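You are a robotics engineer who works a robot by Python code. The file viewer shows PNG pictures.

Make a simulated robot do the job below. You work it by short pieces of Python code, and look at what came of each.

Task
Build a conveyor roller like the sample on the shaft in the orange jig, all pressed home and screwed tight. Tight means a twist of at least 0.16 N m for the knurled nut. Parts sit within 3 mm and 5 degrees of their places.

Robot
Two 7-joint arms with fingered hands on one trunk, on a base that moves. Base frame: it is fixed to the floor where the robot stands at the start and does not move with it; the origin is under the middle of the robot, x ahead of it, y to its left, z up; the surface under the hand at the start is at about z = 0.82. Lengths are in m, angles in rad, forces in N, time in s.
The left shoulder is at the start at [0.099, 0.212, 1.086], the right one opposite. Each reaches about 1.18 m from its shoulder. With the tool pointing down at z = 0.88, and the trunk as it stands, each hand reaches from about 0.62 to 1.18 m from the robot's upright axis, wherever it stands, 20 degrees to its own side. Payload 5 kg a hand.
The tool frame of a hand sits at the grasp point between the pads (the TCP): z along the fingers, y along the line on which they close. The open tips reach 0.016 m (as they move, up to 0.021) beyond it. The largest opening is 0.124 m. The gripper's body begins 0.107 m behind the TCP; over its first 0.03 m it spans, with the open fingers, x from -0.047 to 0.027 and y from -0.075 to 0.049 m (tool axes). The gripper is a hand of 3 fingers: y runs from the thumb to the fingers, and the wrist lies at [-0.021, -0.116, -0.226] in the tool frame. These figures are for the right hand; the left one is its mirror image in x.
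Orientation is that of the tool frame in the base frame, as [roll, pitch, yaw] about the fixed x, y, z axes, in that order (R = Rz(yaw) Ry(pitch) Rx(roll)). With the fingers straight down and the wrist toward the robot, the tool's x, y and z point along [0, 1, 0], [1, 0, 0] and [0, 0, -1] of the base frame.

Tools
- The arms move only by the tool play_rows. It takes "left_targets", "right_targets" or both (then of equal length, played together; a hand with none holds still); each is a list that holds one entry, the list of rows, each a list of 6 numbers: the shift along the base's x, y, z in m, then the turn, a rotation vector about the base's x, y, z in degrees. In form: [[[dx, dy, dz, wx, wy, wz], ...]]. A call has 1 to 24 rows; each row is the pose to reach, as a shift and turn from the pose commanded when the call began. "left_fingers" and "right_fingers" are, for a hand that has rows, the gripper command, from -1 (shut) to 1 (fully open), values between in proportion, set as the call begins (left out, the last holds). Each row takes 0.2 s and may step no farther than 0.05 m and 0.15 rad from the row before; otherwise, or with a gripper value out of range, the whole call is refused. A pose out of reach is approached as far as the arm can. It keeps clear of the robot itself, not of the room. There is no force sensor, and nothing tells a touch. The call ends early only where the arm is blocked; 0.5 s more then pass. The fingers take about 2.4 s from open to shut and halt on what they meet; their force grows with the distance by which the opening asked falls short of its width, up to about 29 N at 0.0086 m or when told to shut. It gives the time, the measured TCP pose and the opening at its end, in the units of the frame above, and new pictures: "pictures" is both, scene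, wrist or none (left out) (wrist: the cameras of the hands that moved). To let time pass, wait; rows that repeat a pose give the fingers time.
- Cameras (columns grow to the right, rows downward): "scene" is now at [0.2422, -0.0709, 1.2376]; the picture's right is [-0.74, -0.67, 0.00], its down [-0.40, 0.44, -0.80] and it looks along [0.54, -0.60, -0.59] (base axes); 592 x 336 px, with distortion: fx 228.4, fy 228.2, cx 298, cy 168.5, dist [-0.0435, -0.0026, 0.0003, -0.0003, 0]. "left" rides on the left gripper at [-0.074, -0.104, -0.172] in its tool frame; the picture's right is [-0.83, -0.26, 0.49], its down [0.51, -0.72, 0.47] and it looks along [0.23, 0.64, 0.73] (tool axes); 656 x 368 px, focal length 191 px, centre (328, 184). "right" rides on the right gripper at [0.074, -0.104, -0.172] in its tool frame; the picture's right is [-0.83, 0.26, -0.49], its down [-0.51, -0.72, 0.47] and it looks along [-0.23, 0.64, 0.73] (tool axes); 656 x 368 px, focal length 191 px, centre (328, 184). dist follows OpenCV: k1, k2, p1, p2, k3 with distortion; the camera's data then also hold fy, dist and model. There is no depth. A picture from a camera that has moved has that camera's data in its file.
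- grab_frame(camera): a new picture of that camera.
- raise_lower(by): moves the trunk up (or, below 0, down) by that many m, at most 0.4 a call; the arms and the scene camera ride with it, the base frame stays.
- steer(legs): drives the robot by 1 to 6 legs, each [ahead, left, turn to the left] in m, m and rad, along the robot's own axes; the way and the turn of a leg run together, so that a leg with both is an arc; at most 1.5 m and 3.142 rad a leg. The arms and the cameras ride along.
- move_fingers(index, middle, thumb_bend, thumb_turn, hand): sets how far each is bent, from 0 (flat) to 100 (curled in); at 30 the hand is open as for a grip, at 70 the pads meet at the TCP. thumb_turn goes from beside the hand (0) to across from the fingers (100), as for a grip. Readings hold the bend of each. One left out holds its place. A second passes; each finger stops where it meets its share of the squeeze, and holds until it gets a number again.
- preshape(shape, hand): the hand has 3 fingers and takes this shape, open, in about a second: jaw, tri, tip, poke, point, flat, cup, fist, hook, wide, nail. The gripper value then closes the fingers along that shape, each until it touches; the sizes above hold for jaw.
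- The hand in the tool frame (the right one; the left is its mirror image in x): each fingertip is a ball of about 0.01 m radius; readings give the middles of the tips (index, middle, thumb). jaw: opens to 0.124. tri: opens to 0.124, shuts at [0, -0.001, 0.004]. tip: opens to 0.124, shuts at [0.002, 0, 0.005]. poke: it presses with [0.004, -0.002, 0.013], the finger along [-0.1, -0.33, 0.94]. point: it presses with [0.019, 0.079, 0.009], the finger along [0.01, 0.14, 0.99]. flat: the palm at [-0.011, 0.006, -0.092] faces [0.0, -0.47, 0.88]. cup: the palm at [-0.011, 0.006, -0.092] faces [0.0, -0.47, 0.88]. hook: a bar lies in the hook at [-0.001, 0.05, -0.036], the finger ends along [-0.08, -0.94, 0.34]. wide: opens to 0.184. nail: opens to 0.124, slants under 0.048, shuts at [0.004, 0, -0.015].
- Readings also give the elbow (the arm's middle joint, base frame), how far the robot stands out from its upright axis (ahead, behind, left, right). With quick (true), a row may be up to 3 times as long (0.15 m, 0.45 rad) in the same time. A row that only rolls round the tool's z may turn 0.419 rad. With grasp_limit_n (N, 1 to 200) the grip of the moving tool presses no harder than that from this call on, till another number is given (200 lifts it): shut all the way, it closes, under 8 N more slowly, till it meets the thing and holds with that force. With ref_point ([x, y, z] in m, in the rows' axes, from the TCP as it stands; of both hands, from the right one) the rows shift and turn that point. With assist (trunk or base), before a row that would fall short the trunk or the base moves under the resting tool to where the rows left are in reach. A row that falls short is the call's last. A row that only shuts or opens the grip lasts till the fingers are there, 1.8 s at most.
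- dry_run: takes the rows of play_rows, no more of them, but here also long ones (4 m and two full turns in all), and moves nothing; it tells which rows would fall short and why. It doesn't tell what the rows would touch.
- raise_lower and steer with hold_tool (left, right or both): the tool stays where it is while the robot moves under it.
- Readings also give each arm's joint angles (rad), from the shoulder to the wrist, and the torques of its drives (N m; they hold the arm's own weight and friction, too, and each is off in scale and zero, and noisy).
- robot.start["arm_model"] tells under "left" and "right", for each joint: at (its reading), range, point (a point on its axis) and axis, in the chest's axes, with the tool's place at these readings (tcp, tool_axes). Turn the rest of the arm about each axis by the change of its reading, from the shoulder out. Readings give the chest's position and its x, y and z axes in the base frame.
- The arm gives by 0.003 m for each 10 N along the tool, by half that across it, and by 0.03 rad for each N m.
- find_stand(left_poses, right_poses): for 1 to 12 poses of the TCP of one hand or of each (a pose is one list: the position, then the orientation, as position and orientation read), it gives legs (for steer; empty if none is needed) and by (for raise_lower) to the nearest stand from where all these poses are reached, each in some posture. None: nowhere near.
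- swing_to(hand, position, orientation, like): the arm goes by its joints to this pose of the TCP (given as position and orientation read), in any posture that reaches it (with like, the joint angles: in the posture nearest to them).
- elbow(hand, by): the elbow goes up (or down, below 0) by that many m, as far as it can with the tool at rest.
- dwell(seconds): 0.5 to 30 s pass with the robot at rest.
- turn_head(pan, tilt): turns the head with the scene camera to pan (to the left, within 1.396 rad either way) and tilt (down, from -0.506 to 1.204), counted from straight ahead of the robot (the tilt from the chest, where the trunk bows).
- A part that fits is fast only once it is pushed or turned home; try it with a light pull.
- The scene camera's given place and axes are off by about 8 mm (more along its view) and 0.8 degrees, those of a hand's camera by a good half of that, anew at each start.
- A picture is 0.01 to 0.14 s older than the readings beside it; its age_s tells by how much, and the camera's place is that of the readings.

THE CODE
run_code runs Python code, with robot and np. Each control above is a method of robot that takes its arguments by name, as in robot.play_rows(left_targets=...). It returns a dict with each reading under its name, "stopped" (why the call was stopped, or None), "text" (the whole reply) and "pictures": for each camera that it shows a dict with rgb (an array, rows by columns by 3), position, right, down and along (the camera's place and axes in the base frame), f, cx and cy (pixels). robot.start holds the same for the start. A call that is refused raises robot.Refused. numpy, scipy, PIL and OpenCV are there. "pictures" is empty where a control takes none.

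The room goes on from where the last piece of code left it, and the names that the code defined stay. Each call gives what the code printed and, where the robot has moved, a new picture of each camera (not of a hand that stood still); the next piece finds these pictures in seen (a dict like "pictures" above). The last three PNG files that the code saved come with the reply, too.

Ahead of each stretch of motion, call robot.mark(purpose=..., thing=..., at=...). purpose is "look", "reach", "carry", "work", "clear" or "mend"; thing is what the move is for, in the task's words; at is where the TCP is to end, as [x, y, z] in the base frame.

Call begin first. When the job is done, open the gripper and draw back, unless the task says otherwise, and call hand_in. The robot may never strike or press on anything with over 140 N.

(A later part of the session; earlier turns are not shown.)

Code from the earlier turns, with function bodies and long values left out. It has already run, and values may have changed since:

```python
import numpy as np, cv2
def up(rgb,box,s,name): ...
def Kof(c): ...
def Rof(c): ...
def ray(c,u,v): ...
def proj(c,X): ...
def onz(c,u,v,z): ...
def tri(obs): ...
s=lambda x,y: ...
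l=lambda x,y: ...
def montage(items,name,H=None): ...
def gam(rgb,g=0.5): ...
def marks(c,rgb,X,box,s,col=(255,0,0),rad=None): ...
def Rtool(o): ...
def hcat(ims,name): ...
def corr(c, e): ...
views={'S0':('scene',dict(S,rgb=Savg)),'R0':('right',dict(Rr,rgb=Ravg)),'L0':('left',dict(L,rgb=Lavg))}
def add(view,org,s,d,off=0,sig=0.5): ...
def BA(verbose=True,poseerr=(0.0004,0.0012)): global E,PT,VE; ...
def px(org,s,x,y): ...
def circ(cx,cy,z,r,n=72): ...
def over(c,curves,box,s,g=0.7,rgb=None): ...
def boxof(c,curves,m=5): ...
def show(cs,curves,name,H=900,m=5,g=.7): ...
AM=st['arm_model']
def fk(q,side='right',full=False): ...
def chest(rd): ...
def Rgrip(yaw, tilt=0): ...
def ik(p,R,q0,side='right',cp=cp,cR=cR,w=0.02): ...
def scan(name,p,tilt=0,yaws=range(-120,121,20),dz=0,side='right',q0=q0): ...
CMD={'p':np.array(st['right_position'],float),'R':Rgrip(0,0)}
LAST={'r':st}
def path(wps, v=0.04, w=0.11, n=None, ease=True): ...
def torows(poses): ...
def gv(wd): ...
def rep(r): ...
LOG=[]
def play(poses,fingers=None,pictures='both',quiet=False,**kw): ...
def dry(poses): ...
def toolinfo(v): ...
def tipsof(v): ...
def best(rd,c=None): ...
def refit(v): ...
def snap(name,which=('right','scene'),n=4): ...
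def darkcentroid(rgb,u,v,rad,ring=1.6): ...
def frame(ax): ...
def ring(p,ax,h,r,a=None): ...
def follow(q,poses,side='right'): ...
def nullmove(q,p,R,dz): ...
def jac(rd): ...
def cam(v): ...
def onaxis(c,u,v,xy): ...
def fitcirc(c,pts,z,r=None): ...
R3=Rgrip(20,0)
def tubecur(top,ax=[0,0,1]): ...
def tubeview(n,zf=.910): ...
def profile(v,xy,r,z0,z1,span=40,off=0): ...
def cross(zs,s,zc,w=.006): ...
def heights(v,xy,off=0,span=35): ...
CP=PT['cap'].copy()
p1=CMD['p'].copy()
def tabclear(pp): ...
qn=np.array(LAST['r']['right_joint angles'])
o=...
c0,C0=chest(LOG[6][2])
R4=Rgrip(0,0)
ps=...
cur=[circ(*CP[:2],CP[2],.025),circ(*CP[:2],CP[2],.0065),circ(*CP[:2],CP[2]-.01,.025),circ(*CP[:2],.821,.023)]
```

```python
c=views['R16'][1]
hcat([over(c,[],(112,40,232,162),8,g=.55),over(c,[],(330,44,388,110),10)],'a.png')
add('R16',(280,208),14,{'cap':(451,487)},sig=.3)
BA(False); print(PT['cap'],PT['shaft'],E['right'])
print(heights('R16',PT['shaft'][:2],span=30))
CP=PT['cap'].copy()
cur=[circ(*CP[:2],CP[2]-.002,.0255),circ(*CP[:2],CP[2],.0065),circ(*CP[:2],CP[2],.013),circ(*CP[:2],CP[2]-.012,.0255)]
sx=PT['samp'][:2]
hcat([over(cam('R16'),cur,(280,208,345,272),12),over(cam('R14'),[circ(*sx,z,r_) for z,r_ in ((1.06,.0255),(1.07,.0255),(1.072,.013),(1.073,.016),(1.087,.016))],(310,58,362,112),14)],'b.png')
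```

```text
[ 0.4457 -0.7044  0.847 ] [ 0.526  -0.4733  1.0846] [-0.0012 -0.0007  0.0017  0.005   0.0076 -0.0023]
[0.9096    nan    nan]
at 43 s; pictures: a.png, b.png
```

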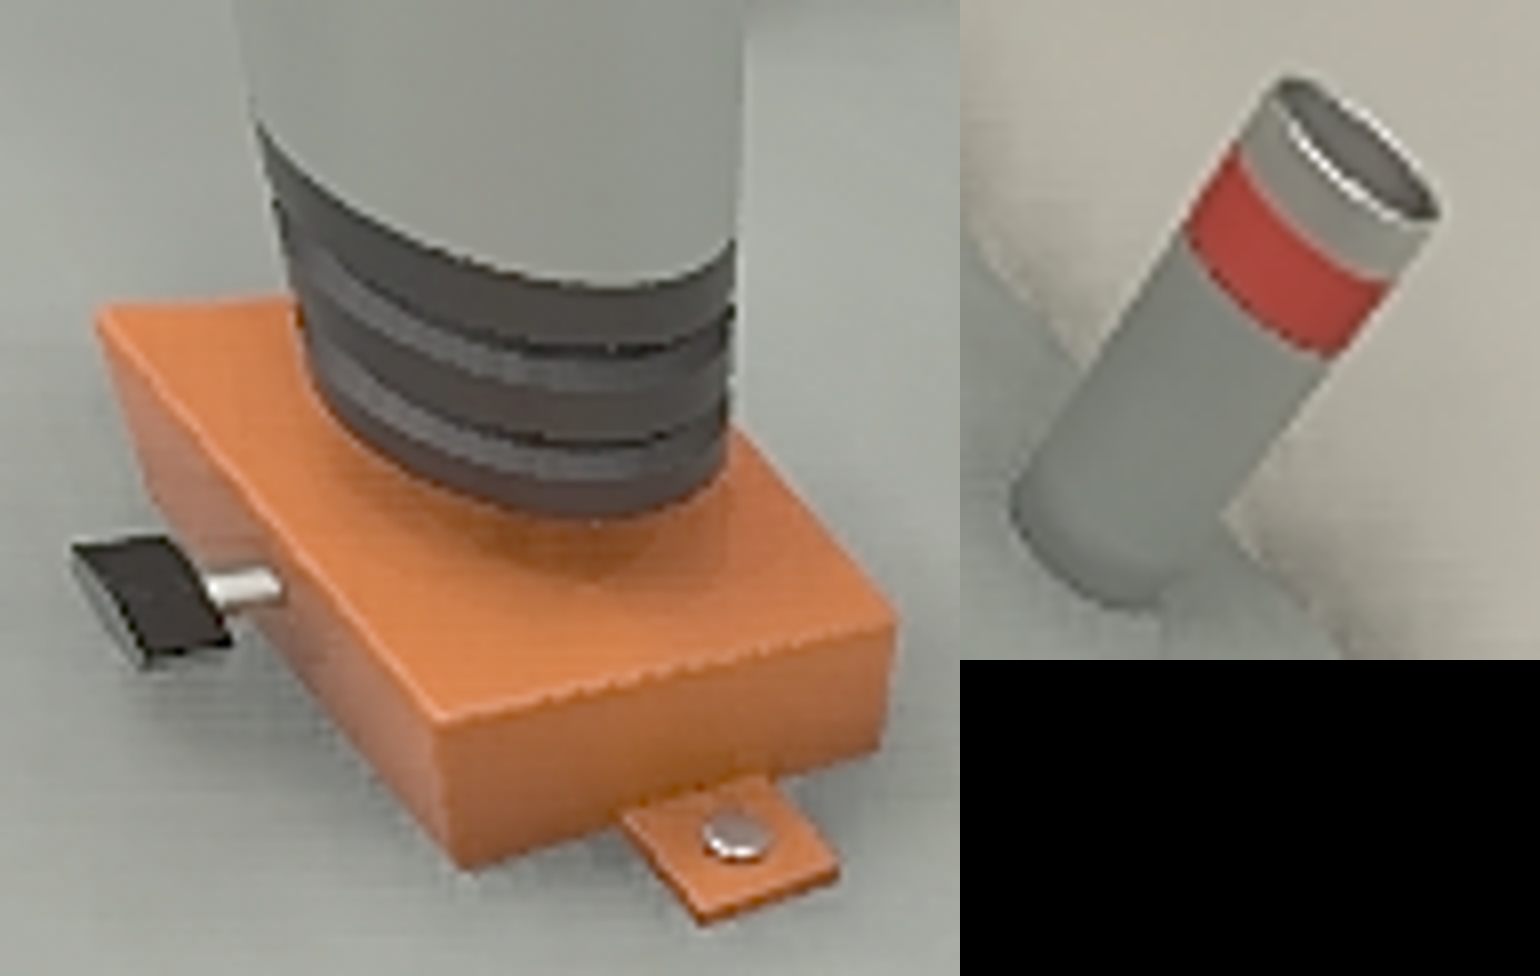

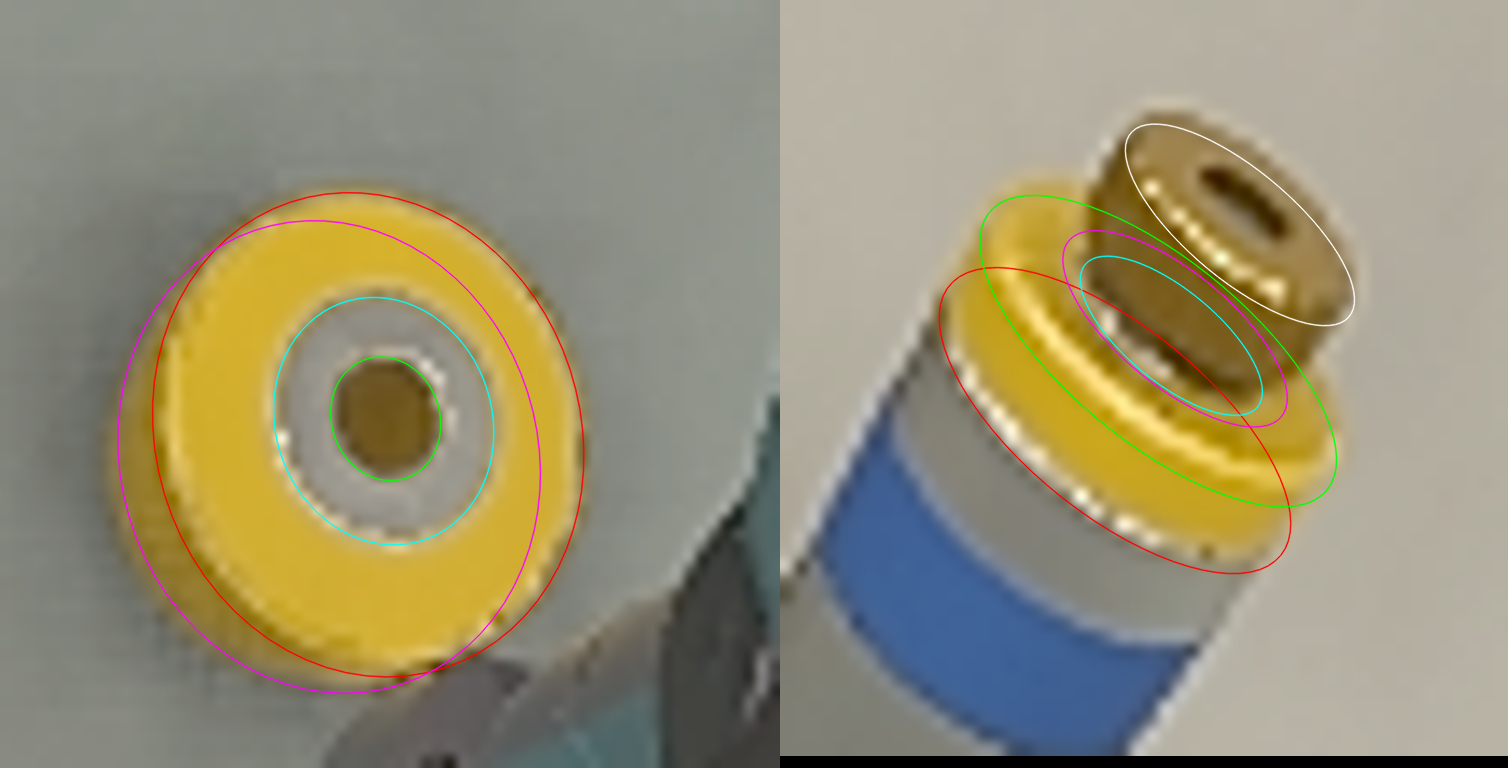

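```python
G3=np.array([CP[0]+.0025,CP[1]+.0027,.8445])
ps=path([(G3-[.001,0,.0004],R4)],v=.02)
r=play(ps,pictures='none')
r=play([(CMD['p'],CMD['R'])],-1,grasp_limit_n=18); snap('17')
cur=[circ(*CP[:2],CP[2]-.002,.0255),circ(*CP[:2],CP[2],.0065),circ(*CP[:2],CP[2],.013),circ(*CP[:2],CP[2]-.014,.0255)]
hcat([over(cam('R17'),cur,(290,180,370,275),10),over(cam('S17'),cur,(360,125,410,175),14)],'a.png')
```

```text
t 44.4 stopped None pos [ 0.4458 -0.7014  0.8447] err mm [-1.4  0.3  0.6] rot err deg [ 0.06 -0.03  0.24] w 0.0791
  tips [[0.0097, 0.0496, 0.0051], [-0.015, 0.0487, 0.0053], [-0.0007, -0.0502, 0.0036]] bend [44.0, 44.0, 45.0, 99.0]
  q [0.131, 0.874, 1.086, 1.991, 1.269, -1.546, -0.211] tau [5.01, 22.35, 19.61, -1.0, 0.17, 0.64, 0.74] elbow [-0.0203, -0.5993, 0.8325] chest [0.0833, 0.0001, 1.0989]
t 46.3 stopped None pos [ 0.4457 -0.7015  0.8447] err mm [-1.5  0.2  0.6] rot err deg [-0.06 -0.15  0.24] w 0.0429
  tips [[0.0085, 0.0289, 0.0041], [-0.0156, 0.0293, 0.0038], [0.0003, -0.0338, 0.0031]] bend [58.0, 58.0, 55.0, 100.0]
  q [0.131, 0.874, 1.086, 1.991, 1.269, -1.545, -0.211] tau [4.78, 22.58, 18.66, -1.13, 0.36, 0.76, 0.56] elbow [-0.0203, -0.5993, 0.8325] chest [0.0833, -0.0, 1.0989]
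best tool [ 0.4472 -0.7013  0.8448] -cmd mm [-0.1  0.4  0.7] rot [-0.02 -0.16  0.3 ]
at 46 s; pictures: scene, right, a.png
```

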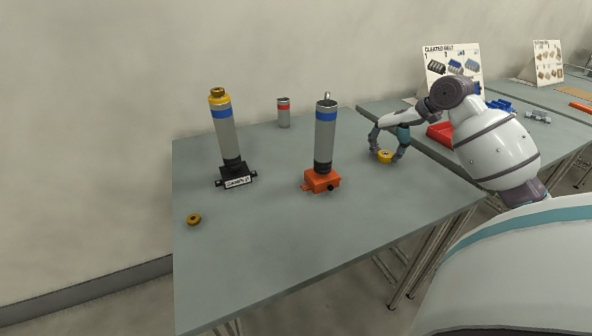

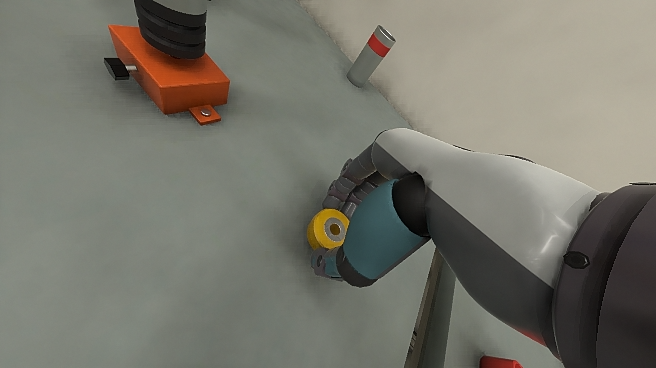

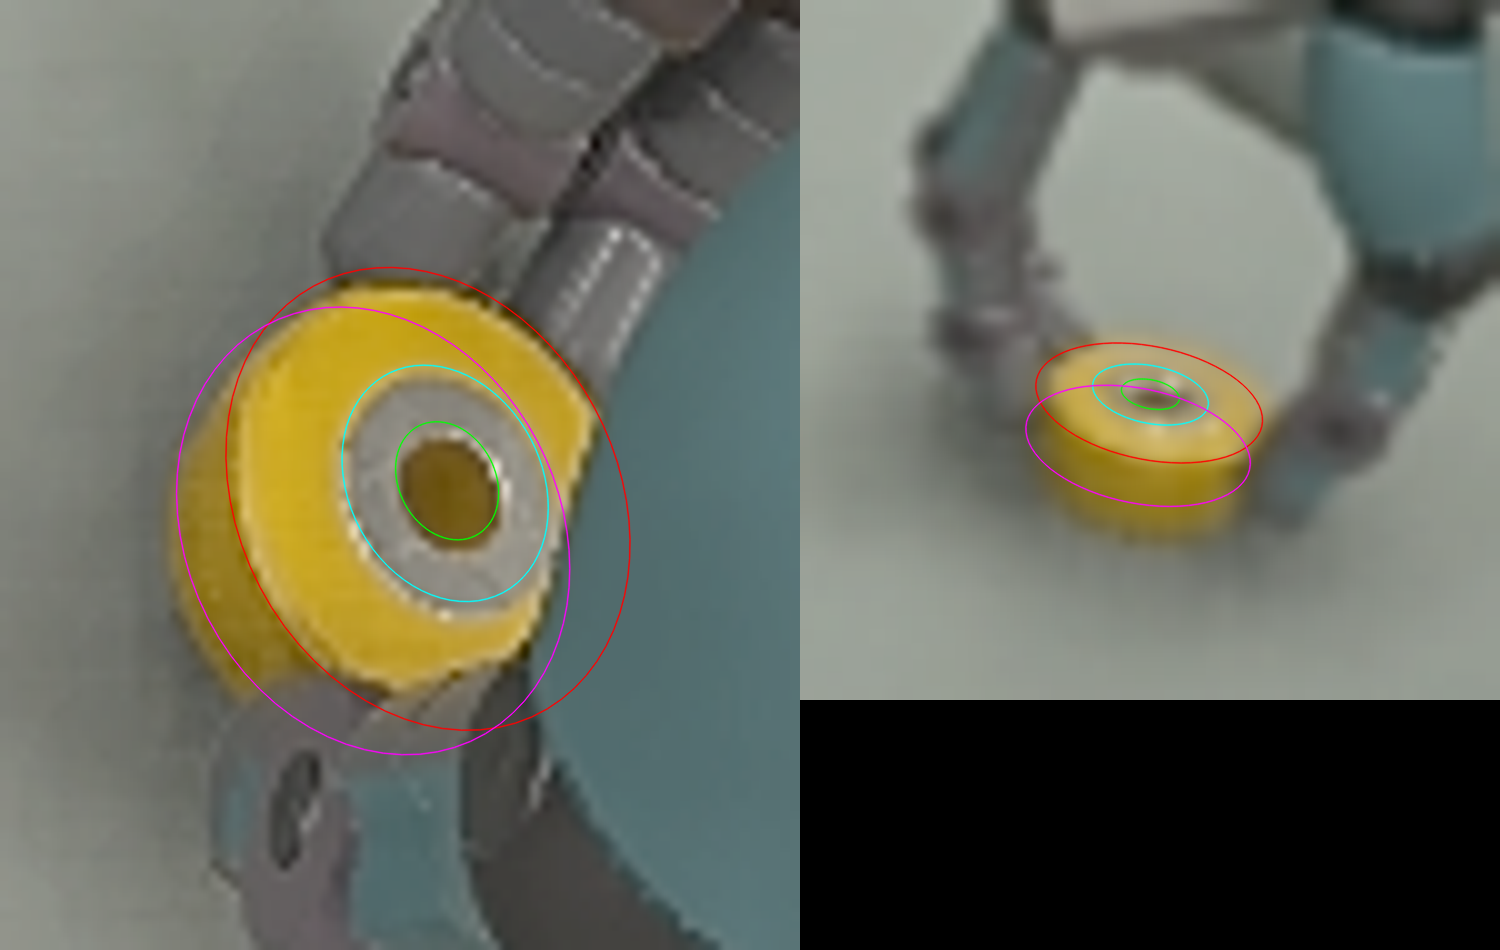

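```python
SH=PT['shaft'].copy()
def holefit(v,u,w,rad=8,ch=2):
    rgb=views[v][1]['rgb']; return darkcentroid(np.repeat(rgb[...,ch:ch+1],3,2),u,w,rad,ring=1.35)
u,w,rad=holefit('R17',335,229,7.5); print(u,w,rad)
cC=views['R17'][1]; X=onz(cam('R17'),u,w,CP[2]); cl=cC['tR'].T@(X-cC['tp']); print('cap hole in tool',cl)
coff=R3@cl
tgt=np.array([SH[0]-coff[0],SH[1]-coff[1],1.114])
robot.mark(purpose='carry',thing='yellow cap',at=[tgt[0],tgt[1],1.072])
p0=CMD['p'].copy()
ps=path([(p0+[0,0.002,.06],R4),([.485,-.60,1.10],Rgrip(12,0)),(tgt+[-.003,-.012,.016],R3),(tgt+[.0003,.0008,0],R3)],v=.033)
o=follow(np.array(LAST['r']['right_joint angles']),ps); print(len(ps),o[-1][0]); print(np.array([p for p,_ in ps])[-6:])
r=play(ps); snap('18')
c=views['R18'][1]
u,w,rad=holefit('R18',335,229,7.5); print(u,w,rad)
top=onz(cam('R18'),u,w,(c['tp']+c['tR']@cl)[2]); print('cap hole',top,(top-SH)*1000)
cur=[circ(*top[:2],top[2]-.002,.025),circ(*top[:2],top[2]-.014,.025),circ(*top[:2],top[2]-.026,.022),circ(*SH[:2],SH[2],.005),circ(*SH[:2],1.06,.025),circ(*top[:2],top[2],.013)]
hcat([over(cam('R18'),cur,(280,190,365,285),9),over(cam('S18'),cur,(305,65,350,120),16)],'a.png')
```

```text
334.4944399240575 229.01071331705992 5.19418009938231
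cap hole in tool [-0.0038 -0.003  -0.0022]
16 [ 0.2275  1.4889  1.0883  2.1027  1.7536 -1.5577  0.1841]
[[ 0.4927 -0.5783  1.1096]
 [ 0.5031 -0.5481  1.119 ]
 [ 0.5136 -0.5163  1.1261]
 [ 0.5224 -0.4881  1.1298]
 [ 0.5265 -0.4732  1.1232]
 [ 0.5278 -0.4679  1.114 ]]
t 50.0 stopped None pos [ 0.5278 -0.4682  1.1142] err mm [-0.  -0.3  0.2] rot err deg [-0.14  0.05 -0.05] w 0.0407
  tips [[0.0077, 0.0287, 0.0046], [-0.0161, 0.0279, 0.0044], [0.0003, -0.0338, 0.0031]] bend [59.0, 58.0, 57.0, 100.0]
  q [0.271, 1.489, 1.047, 2.101, 1.752, -1.564, 0.185] tau [19.8, 21.57, 19.22, -9.09, -0.46, 0.84, 0.64] elbow [0.1124, -0.6907, 1.0718] chest [0.0834, -0.0001, 1.0989]
best tool [ 0.5279 -0.468   1.1148] -cmd mm [ 0.1 -0.1  0.8] rot [-0.12  0.1  -0.01]
334.88028463792375 229.28045207199665 5.2426965312734675
cap hole [ 0.5265 -0.4731  1.1169] [ 0.5105  0.1783 32.3631]
at 50 s; pictures: scene, right, a.png
```

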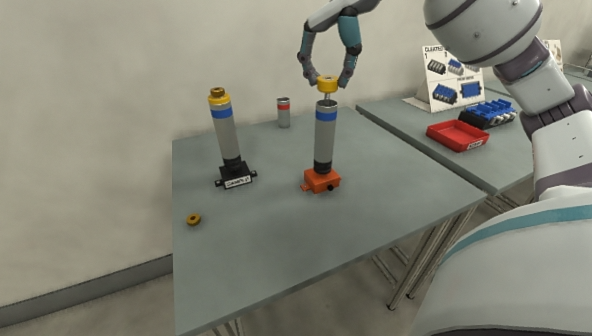

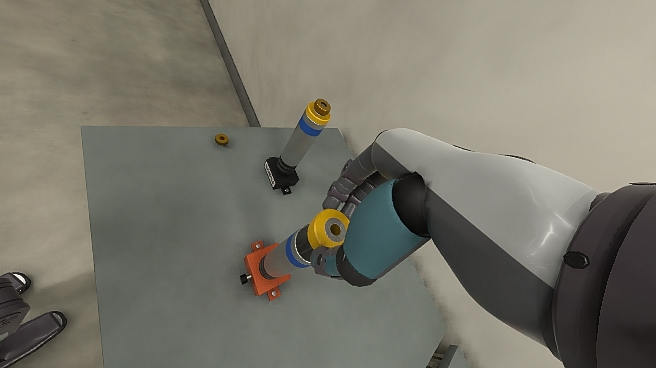

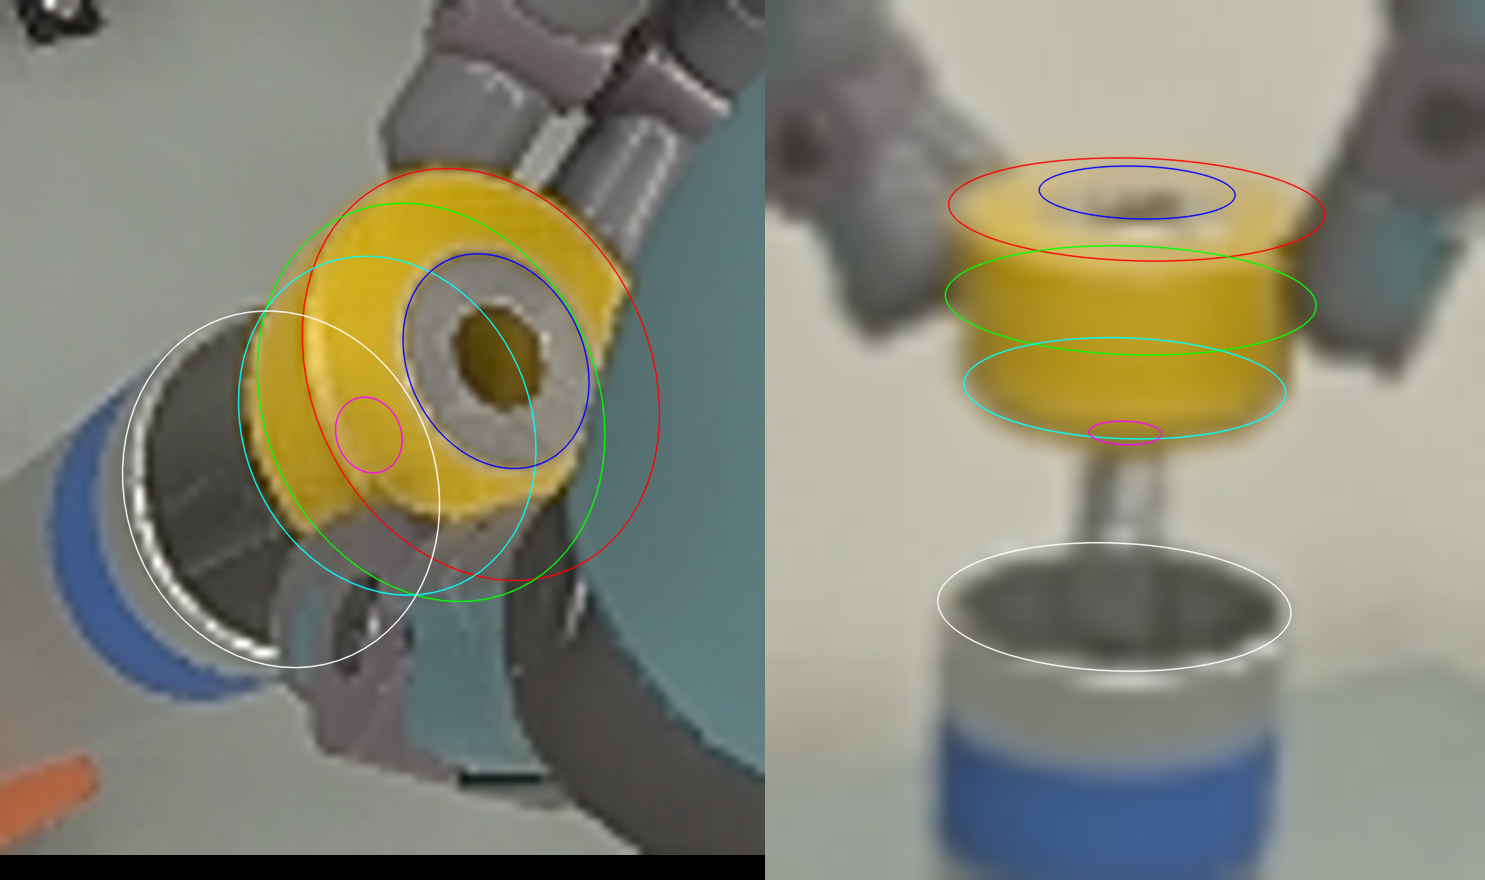

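```python
p1=CMD['p']+[-.0002,-.0002,0]
r=play([([p1[0],p1[1],z],R3) for z in (1.112,1.109,1.106,1.103,1.099,1.094,1.089,1.086)]); snap('19')
def capview(n,zt=None):
    c=views['R'+n][1]; zt=(c['tp']+c['tR']@cl)[2] if zt is None else zt
    cur=[circ(*SH[:2],zt-.002,.025),circ(*SH[:2],zt-.014,.025),circ(*SH[:2],SH[2],.005),circ(*SH[:2],1.06,.025),circ(*SH[:2],zt,.013)]
    hcat([over(cam('R'+n),cur,(280,190,365,285),9),over(cam('S'+n),cur,(305,75,350,125),16)],'a.png')
capview('19')
```

```text
t 52.1 stopped None pos [ 0.5256 -0.4689  1.0876] err mm [-2.  -0.8  1.6] rot err deg [-0.14  0.05 -0.05] w 0.0401
  tips [[0.0093, 0.0277, 0.005], [-0.0164, 0.0287, 0.0049], [0.0003, -0.0338, 0.0031]] bend [59.0, 58.0, 57.0, 100.0]
  q [0.258, 1.445, 1.025, 2.135, 1.716, -1.545, 0.176] tau [18.18, 21.24, 19.82, -8.55, -0.32, 0.8, 0.65] elbow [0.1032, -0.6893, 1.0538] chest [0.0833, 0.0001, 1.0989]
best tool [ 0.5269 -0.4689  1.0869] -cmd mm [-0.8 -0.8  0.9] rot [-0.08  0.07  0.01]
at 52 s; pictures: scene, right, a.png
```

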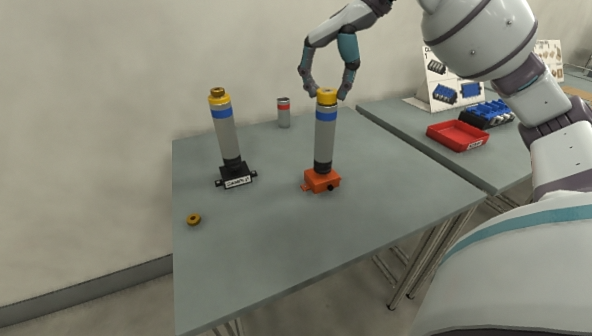

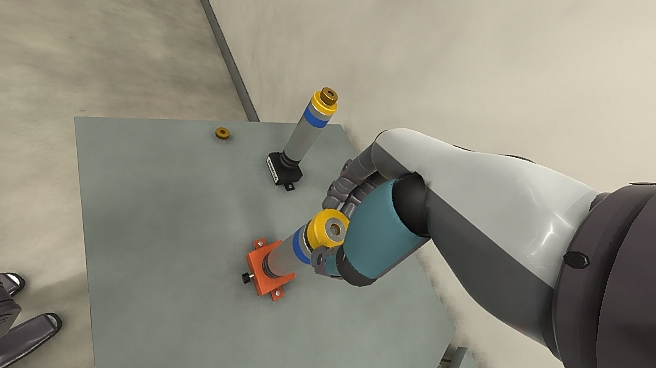

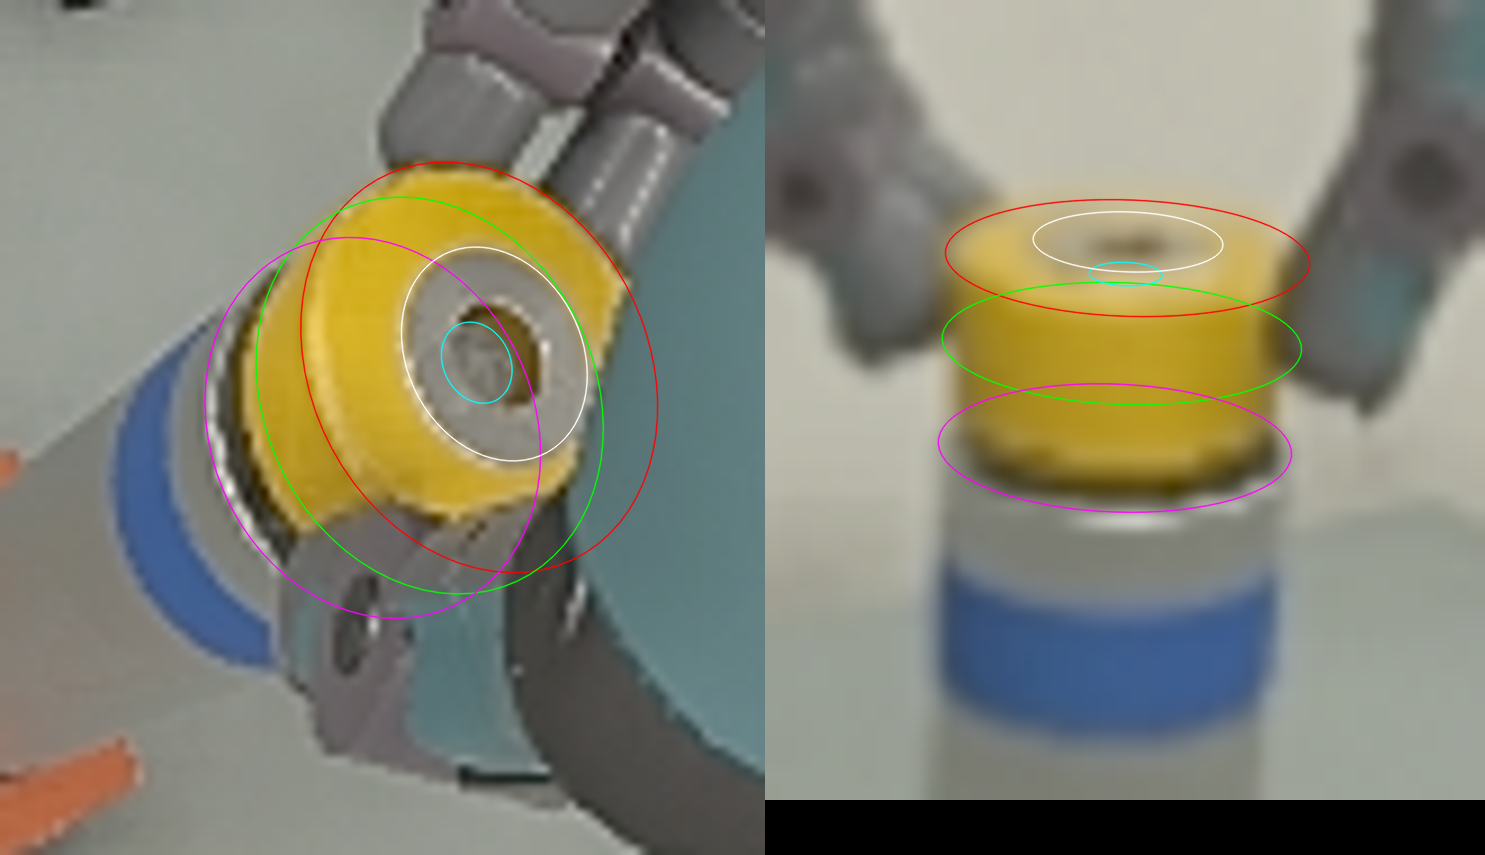

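```python
robot.mark(purpose='work',thing='yellow cap',at=[.5275,-.4684,1.071])
p1=CMD['p']+[.0004,.0003,0]
r=play([([p1[0],p1[1],z],R3) for z in (1.084,1.081,1.078,1.075,1.072,1.069,1.066,1.063,1.061,1.060)],-1,grasp_limit_n=200); snap('20')
capview('20',1.074)
def capheights(v,xy,off=0,span=30):
    zs,col=profile(v,xy,.025,1.03,1.095,span,off); y=(col[:,0]+col[:,1])/2-col[:,2]; b=col[:,2]-col[:,0]
    return np.round([cross(zs,b,1.047),cross(zs,y,1.061,.007)],4)
for v in ('S20','R20'): print(v,'sample',capheights(v,sx),'mine',capheights(v,SH[:2],off=-25 if v[0]=='R' else 0,span=20))
```

```text
t 54.2 stopped None pos [ 0.5272 -0.467   1.0694] err mm [-0.8  0.8  9.4] rot err deg [-0.21 -0.42  0.01] w 0.0363
  tips [[0.009, 0.0263, 0.005], [-0.0166, 0.0282, 0.0045], [0.0003, -0.0338, 0.0031]] bend [59.0, 59.0, 57.0, 100.0]
  q [0.213, 1.419, 1.033, 2.157, 1.686, -1.515, 0.169] tau [6.35, 17.94, 11.91, -6.19, 0.16, -0.73, 0.55] elbow [0.0988, -0.688, 1.0433] chest [0.0806, 0.001, 1.1013]
best tool [ 0.5277 -0.4671  1.0701] -cmd mm [-0.4  0.7 10.1] rot [-0.18 -0.4  -0.02]
S20 sample [1.0467 1.0613] mine [1.0463 1.0608]
R20 sample [1.0479 1.0627] mine [1.0471 1.0613]
at 54 s; pictures: scene, right, a.png
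```

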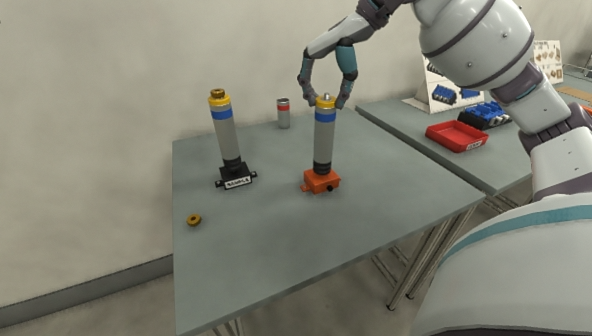

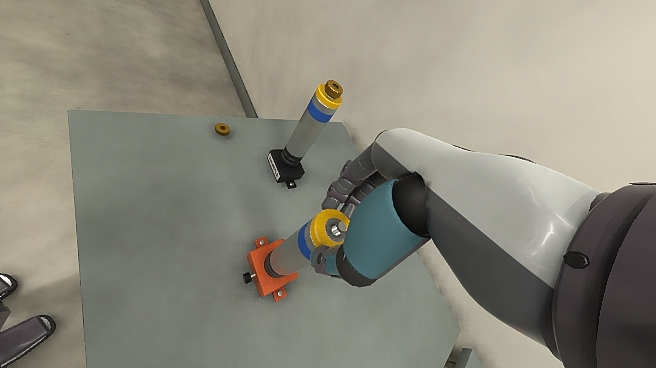

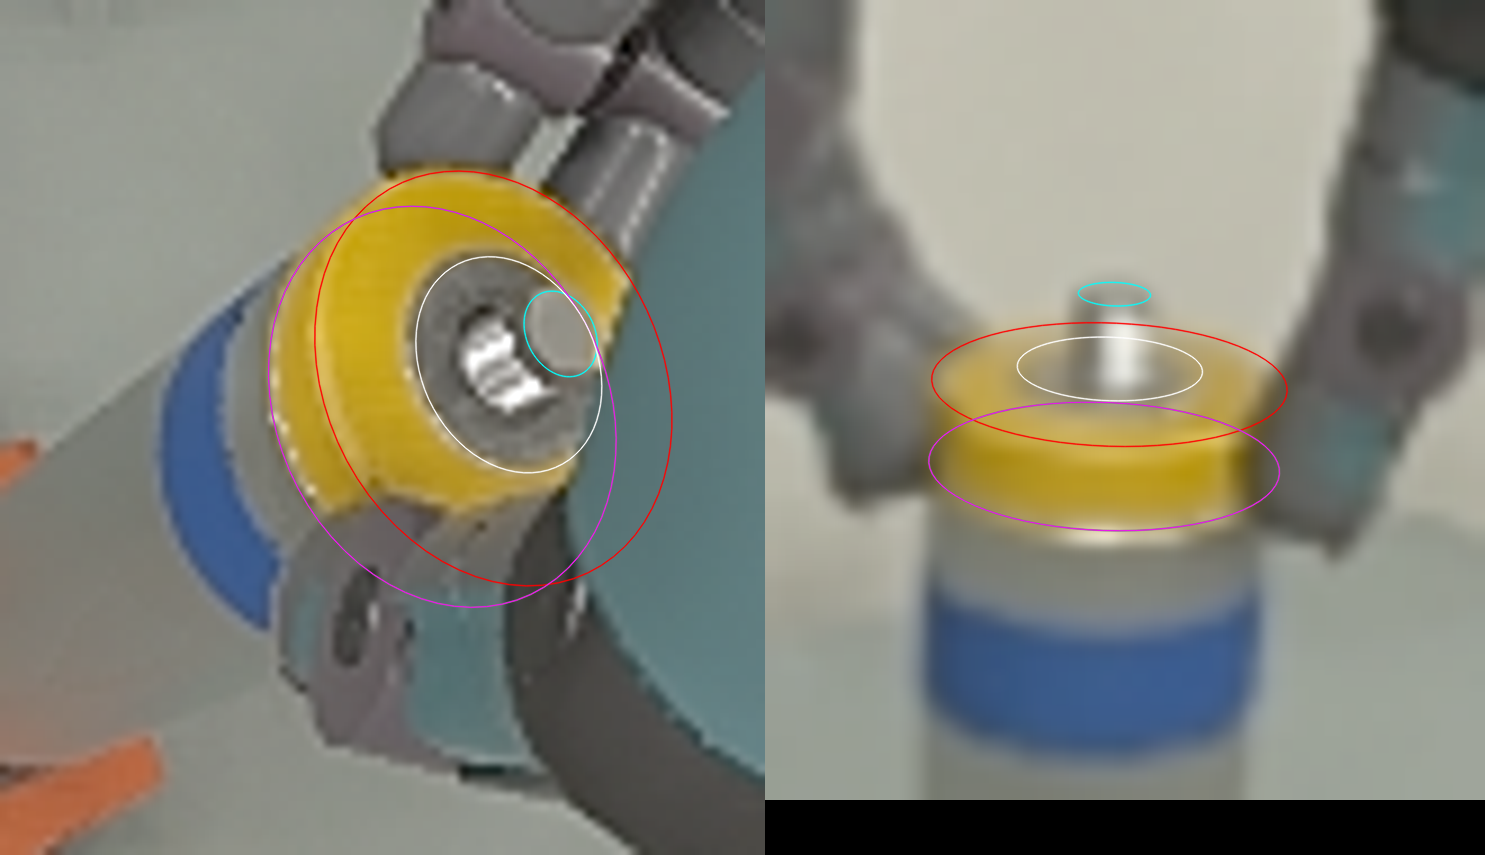

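```python
p1=CMD['p'].copy()
r=play([([p1[0],p1[1],z],R3) for z in (1.066,1.072,1.075,1.076)]); snap('21')
for v in ('S20','S21'):
    zs,col=profile(v,SH[:2],.0245,.855,.93,25)
    print(v,heights(v,SH[:2],span=25),'head bottom',cross(zs,col[:,0]-col[:,1],.872,.012),capheights(v,SH[:2],span=20))
hcat([over(cam('S'+n),[],(300,85,350,190),9) for n in ('20','21')]+[over(cam('R21'),[],(280,190,365,285),9)],'a.png')
```

```text
t 55.3 stopped None pos [ 0.5277 -0.4686  1.0747] err mm [-0.3 -0.8 -1.3] rot err deg [ 0.09 -0.07  0.07] w 0.0354
  tips [[0.0089, 0.0254, 0.005], [-0.0166, 0.0282, 0.0045], [0.0004, -0.033, 0.003]] bend [59.0, 58.0, 57.0, 100.0]
  q [0.222, 1.428, 1.035, 2.15, 1.698, -1.525, 0.173] tau [21.03, 22.83, 21.4, -9.59, -0.36, 1.38, 0.78] elbow [0.101, -0.6877, 1.046] chest [0.0836, -0.0002, 1.1015]
best tool [ 0.5286 -0.4686  1.075 ] -cmd mm [ 0.5 -0.8 -1. ] rot [ 0.01 -0.08  0.04]
S20 [0.9096 1.0279 1.0463] head bottom 0.8707287422589892 [1.0463 1.0608]
S21 [0.9125 1.0298 1.0485] head bottom 0.8722113740639962 [1.0484 1.0633]
at 55 s; pictures: scene, right, a.png
```

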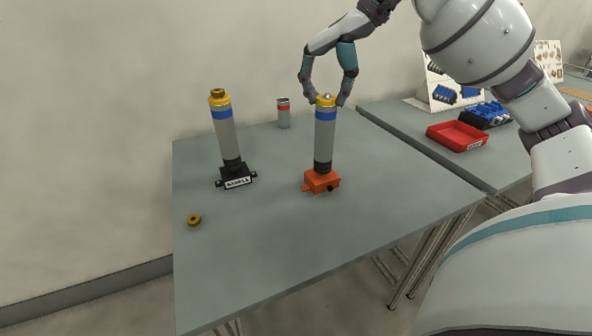

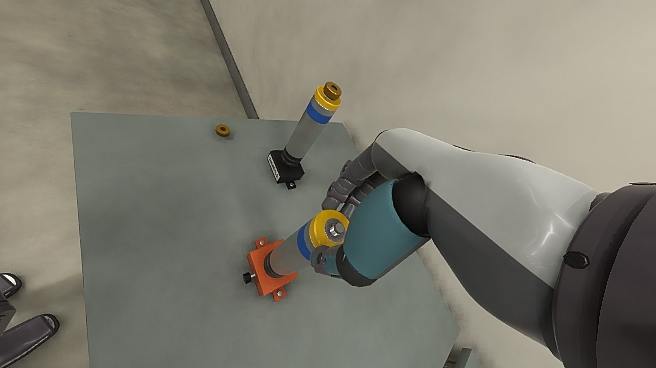

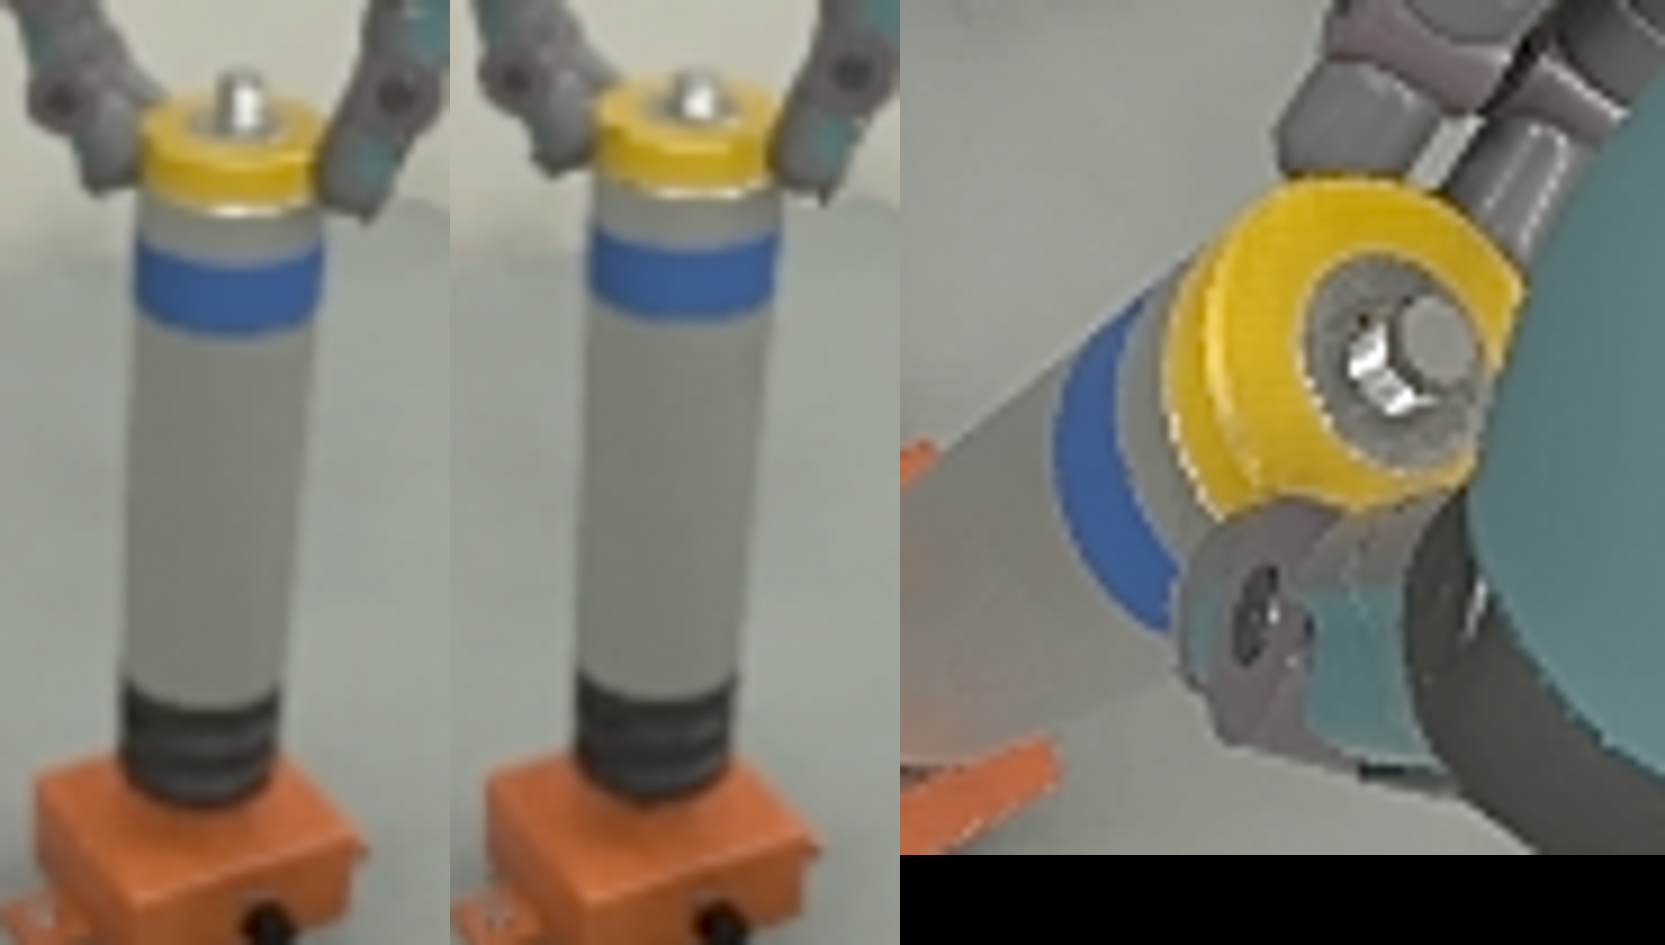

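```python
p1=CMD['p'].copy()
r=play([([p1[0],p1[1],z],R3) for z in (1.072,1.067,1.064)],pictures='none')
robot.mark(purpose='clear',thing='yellow cap',at=[p1[0],p1[1],1.12])
r=play([([p1[0],p1[1],z],R3) for z in (1.068,1.070,1.071,1.073)],gv(.066),pictures='none')
c=views['R20'][1]; t=c['tp']+np.array(c['rd']['right_fingertips'])@c['tR'].T
hcat([marks(cam('S20'),gam(views['S20'][1]['rgb']),t,(302,85,355,118),24,rad=.01)],'a.png')
NT=PT['nut'].copy(); print(NT)
qn=np.array(LAST['r']['right_joint angles'])
def segd(a,b,xy,ztop):
    d=9
    for t in np.linspace(0,1,31):
        X=a*(1-t)+b*t; d=min(d,np.hypot(np.linalg.norm(X[:2]-xy),max(0,X[2]-ztop)))
    return d
for yaw in (0,20,40,60,80):
    R5=Rgrip(yaw,0)
    ps=path([([p1[0],p1[1]+.002,1.115],R3),([.55,-.38,1.11],Rgrip(20+(yaw-20)*.3,0)),([.62,-.22,.98],Rgrip(20+(yaw-20)*.8,0)),([NT[0],NT[1],.885],R5)],v=.035)
    ps=ps+[(np.array([NT[0],NT[1],.836]),R5)]
    o=follow(qn,ps)
    print(yaw,len(ps),o[-1][0],o[-1][1][3],'table',round(tabclear(o[-1][1]),3),'roller',round(min(segd(pp[3],pp[5],SH[:2],1.085) for _,pp in o),3),'sample',round(min(segd(pp[5],P_[0],sx,1.088) for (_,pp),P_ in zip(o,ps)),3))
```

```text
t 56.2 stopped None pos [ 0.5263 -0.4686  1.07  ] err mm [-1.7 -0.8  6. ] rot err deg [-0.05 -0.36 -0.05] w 0.0356
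  tips [[0.0089, 0.0254, 0.005], [-0.0166, 0.0282, 0.0045], [0.0004, -0.033, 0.003]] bend [59.0, 58.0, 57.0, 100.0]
  q [0.22, 1.417, 1.03, 2.155, 1.688, -1.518, 0.168] tau [11.6, 19.68, 14.66, -8.16, -0.13, -0.56, 0.53] elbow [0.096, -0.6883, 1.0453] chest [0.082, 0.0004, 1.1009]
t 57.5 stopped None pos [ 0.5275 -0.4692  1.0737] err mm [-0.5 -1.4  0.7] rot err deg [ 0.1  -0.12  0.01] w 0.0617
  tips [[0.0089, 0.0419, 0.0051], [-0.016, 0.0413, 0.0048], [-0.0002, -0.0446, 0.0037]] bend [49.0, 49.0, 53.0, 100.0]
  q [0.223, 1.426, 1.03, 2.15, 1.696, -1.525, 0.171] tau [17.49, 21.66, 19.33, -8.25, -0.24, 0.73, 0.55] elbow [0.0967, -0.6883, 1.0494] chest [0.0823, 0.0002, 1.1007]
[ 0.6635 -0.1532  0.8352]
0 17 [-0.3818  2.3087  0.8456  2.2778  0.9496 -1.046   1.6393] [ 0.4006 -0.5474  1.2504] table 0.24 roller 0.135 sample 0.138
20 17 [-0.383   2.222   0.8398  2.2459  1.011  -0.8112  1.2143] [ 0.3751 -0.5758  1.2338] table 0.24 roller 0.115 sample 0.138
40 17 [-0.3715  2.1885  0.815   2.1757  1.2875 -0.5984  0.6463] [ 0.3629 -0.5864  1.2294] table 0.241 roller 0.098 sample 0.138
60 17 [-0.4038  2.1845  0.8403  2.0789  1.787  -0.5467 -0.1149] [ 0.3661 -0.5872  1.2209] table 0.241 roller 0.08 sample 0.113
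80 17 [-0.4879  2.2002  0.9304  1.9685  2.1697 -0.693  -0.749 ] [ 0.3819 -0.5813  1.2035] table 0.241 roller 0.065 sample 0.076
at 57 s; pictures: scene, right, a.png
```

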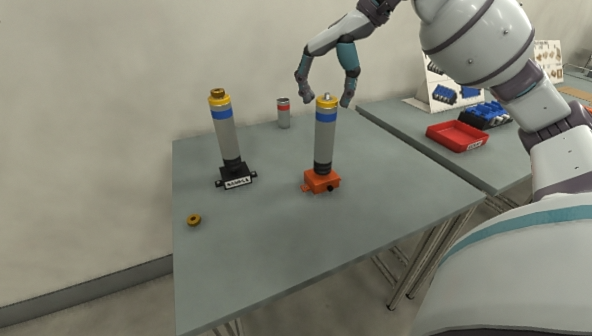

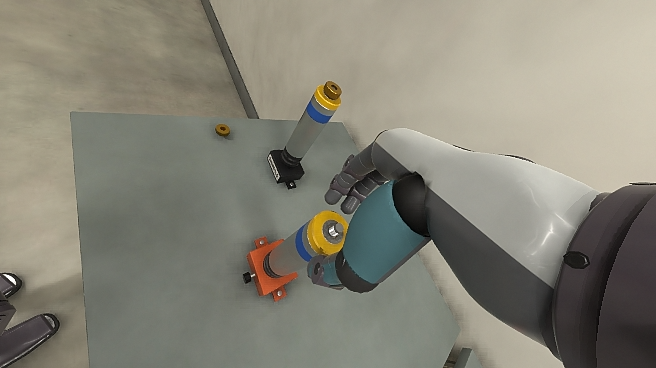

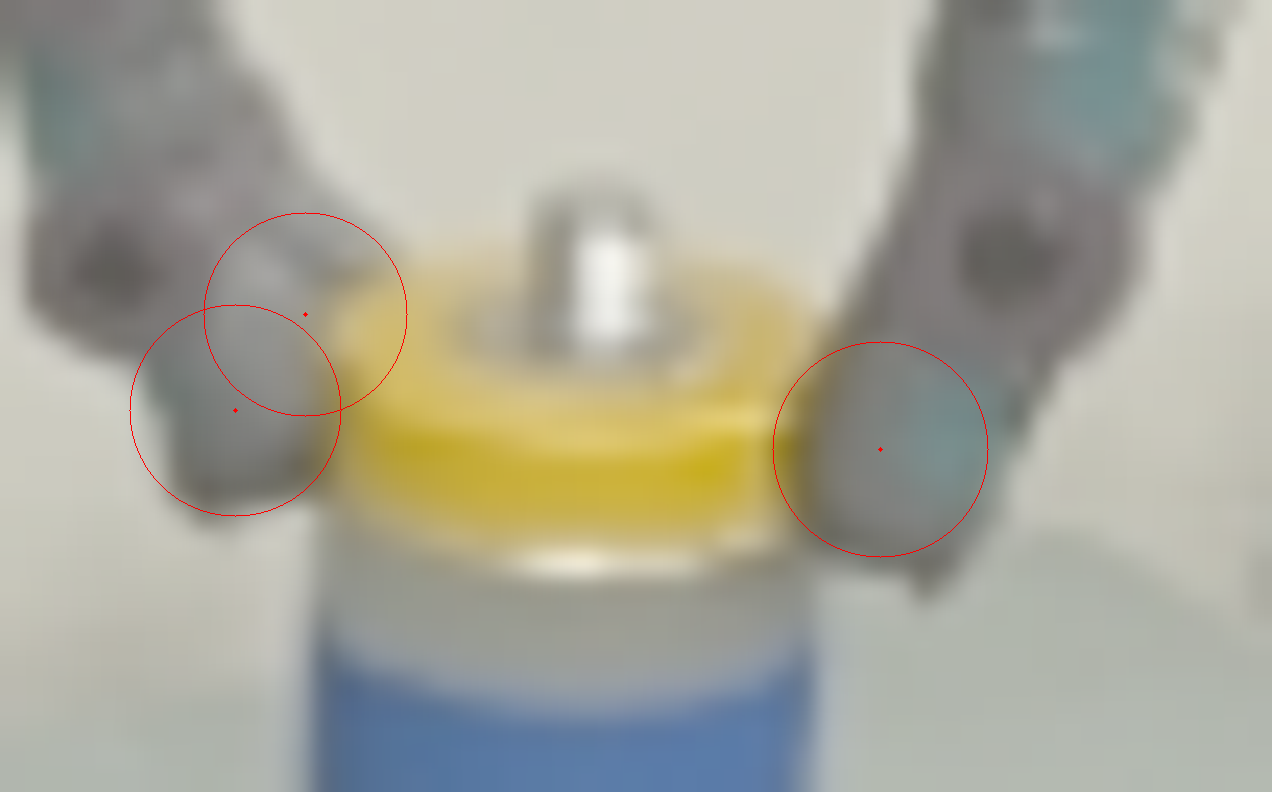

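```python
rg=np.array(AM['right']['range'])
def marg(q): return np.min(np.minimum(q-rg[:,0],rg[:,1]-q))
for yaw in (-20,-10,0):
    R5=Rgrip(yaw,0)
    ps=path([([p1[0],p1[1]+.002,1.115],R3),([.54,-.38,1.11],Rgrip(20+(yaw-20)*.3,0)),([.61,-.215,.99],Rgrip(20+(yaw-20)*.8,0)),([NT[0],NT[1],.885],R5)],v=.035)
    ps=ps+[(np.array([NT[0],NT[1],.836]),R5)]
    o=follow(qn,ps)
    print(yaw,len(ps),o[-1][0],o[-1][1][3],'margin',round(min(marg(q_) for q_,_ in o),2),'roller',np.round([segd(pp[3],pp[5],SH[:2],1.085) for _,pp in o],2),'sample',round(min(segd(pp[5],P_[0],sx,1.088) for (_,pp),P_ in zip(o,ps)),3))
for seq in (range(20,151,10),range(20,-151,-10)):
    o=follow(qn,[(np.array([SH[0],SH[1],1.088]),Rgrip(y,0)) for y in seq])
    for y,(q_,pp) in list(zip(seq,o))[::2]: print(y,np.round(q_,2),'m %.2f'%marg(q_),np.round(pp[3],2),'sample %.2f'%segd(pp[3],pp[5],sx,1.088))
```

```text
-20 17 [-0.379   2.4222  0.8496  2.2657  1.0294 -1.2513  1.9894] [ 0.4305 -0.5065  1.2705] margin 0.13 roller [0.25 0.27 0.27 0.26 0.26 0.26 0.25 0.24 0.24 0.23 0.22 0.22 0.21 0.2  0.19 0.18 0.16] sample 0.151
-10 17 [-0.3793  2.3645  0.8464  2.2773  0.9757 -1.1538  1.822 ] [ 0.4156 -0.5278  1.2609] margin 0.14 roller [0.25 0.27 0.27 0.26 0.26 0.26 0.25 0.24 0.23 0.22 0.22 0.21 0.2  0.19 0.18 0.17 0.15] sample 0.151
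0 17 [-0.3811  2.3091  0.8447  2.2778  0.9496 -1.0455  1.6397] [ 0.4006 -0.5473  1.2507] margin 0.15 roller [0.25 0.27 0.27 0.26 0.26 0.25 0.24 0.24 0.23 0.22 0.21 0.2  0.19 0.18 0.17 0.16 0.13] sample 0.151
20 [ 0.24  1.44  1.05  2.13  1.72 -1.55  0.16] m 0.38 [ 0.1  -0.69  1.05] sample 0.43
40 [ 0.23  1.46  1.01  2.03  1.92 -1.53 -0.21] m 0.48 [ 0.11 -0.69  1.06] sample 0.43
60 [ 0.22  1.53  0.96  1.93  2.12 -1.56 -0.57] m 0.45 [ 0.12 -0.69  1.09] sample 0.42
80 [ 0.18  1.61  0.91  1.84  2.3  -1.64 -0.92] m 0.37 [ 0.14 -0.69  1.12] sample 0.40
100 [ 0.13  1.71  0.88  1.77  2.42 -1.75 -1.25] m 0.25 [ 0.16 -0.68  1.16] sample 0.38
120 [ 0.07  1.8   0.87  1.72  2.49 -1.89 -1.56] m 0.12 [ 0.19 -0.67  1.19] sample 0.35
140 [ 0.01  1.88  0.89  1.71  2.49 -2.03 -1.85] m -0.02 [ 0.22 -0.66  1.21] sample 0.32
20 [ 0.24  1.44  1.05  2.13  1.72 -1.55  0.16] m 0.38 [ 0.1  -0.69  1.05] sample 0.43
0 [ 0.22  1.45  1.07  2.21  1.53 -1.62  0.54] m 0.30 [ 0.1  -0.69  1.06] sample 0.42
-20 [ 0.21  1.51  1.06  2.27  1.4  -1.73  0.91] m 0.24 [ 0.11 -0.69  1.08] sample 0.41
-40 [ 0.18  1.6   1.04  2.3   1.33 -1.88  1.28] m 0.13 [ 0.13 -0.69  1.12] sample 0.39
-60 [ 0.15  1.7   1.01  2.28  1.34 -2.03  1.66] m -0.02 [ 0.16 -0.68  1.16] sample 0.36
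-80 [ 0.11  1.81  0.99  2.23  1.44 -2.16  2.03] m -0.15 [ 0.19 -0.67  1.2 ] sample 0.33
-100 [ 0.07  1.89  0.97  2.15  1.59 -2.25  2.4 ] m -0.25 [ 0.21 -0.66  1.23] sample 0.30
-120 [ 0.03  1.95  0.95  2.05  1.77 -2.31  2.78] m -0.30 [ 0.23 -0.65  1.25] sample 0.28
-140 [ 0.01  1.99  0.92  1.95  1.98 -2.32  3.14] m -0.31 [ 0.24 -0.64  1.26] sample 0.26
at 57 s; pictures: none, as the robot has not moved
```

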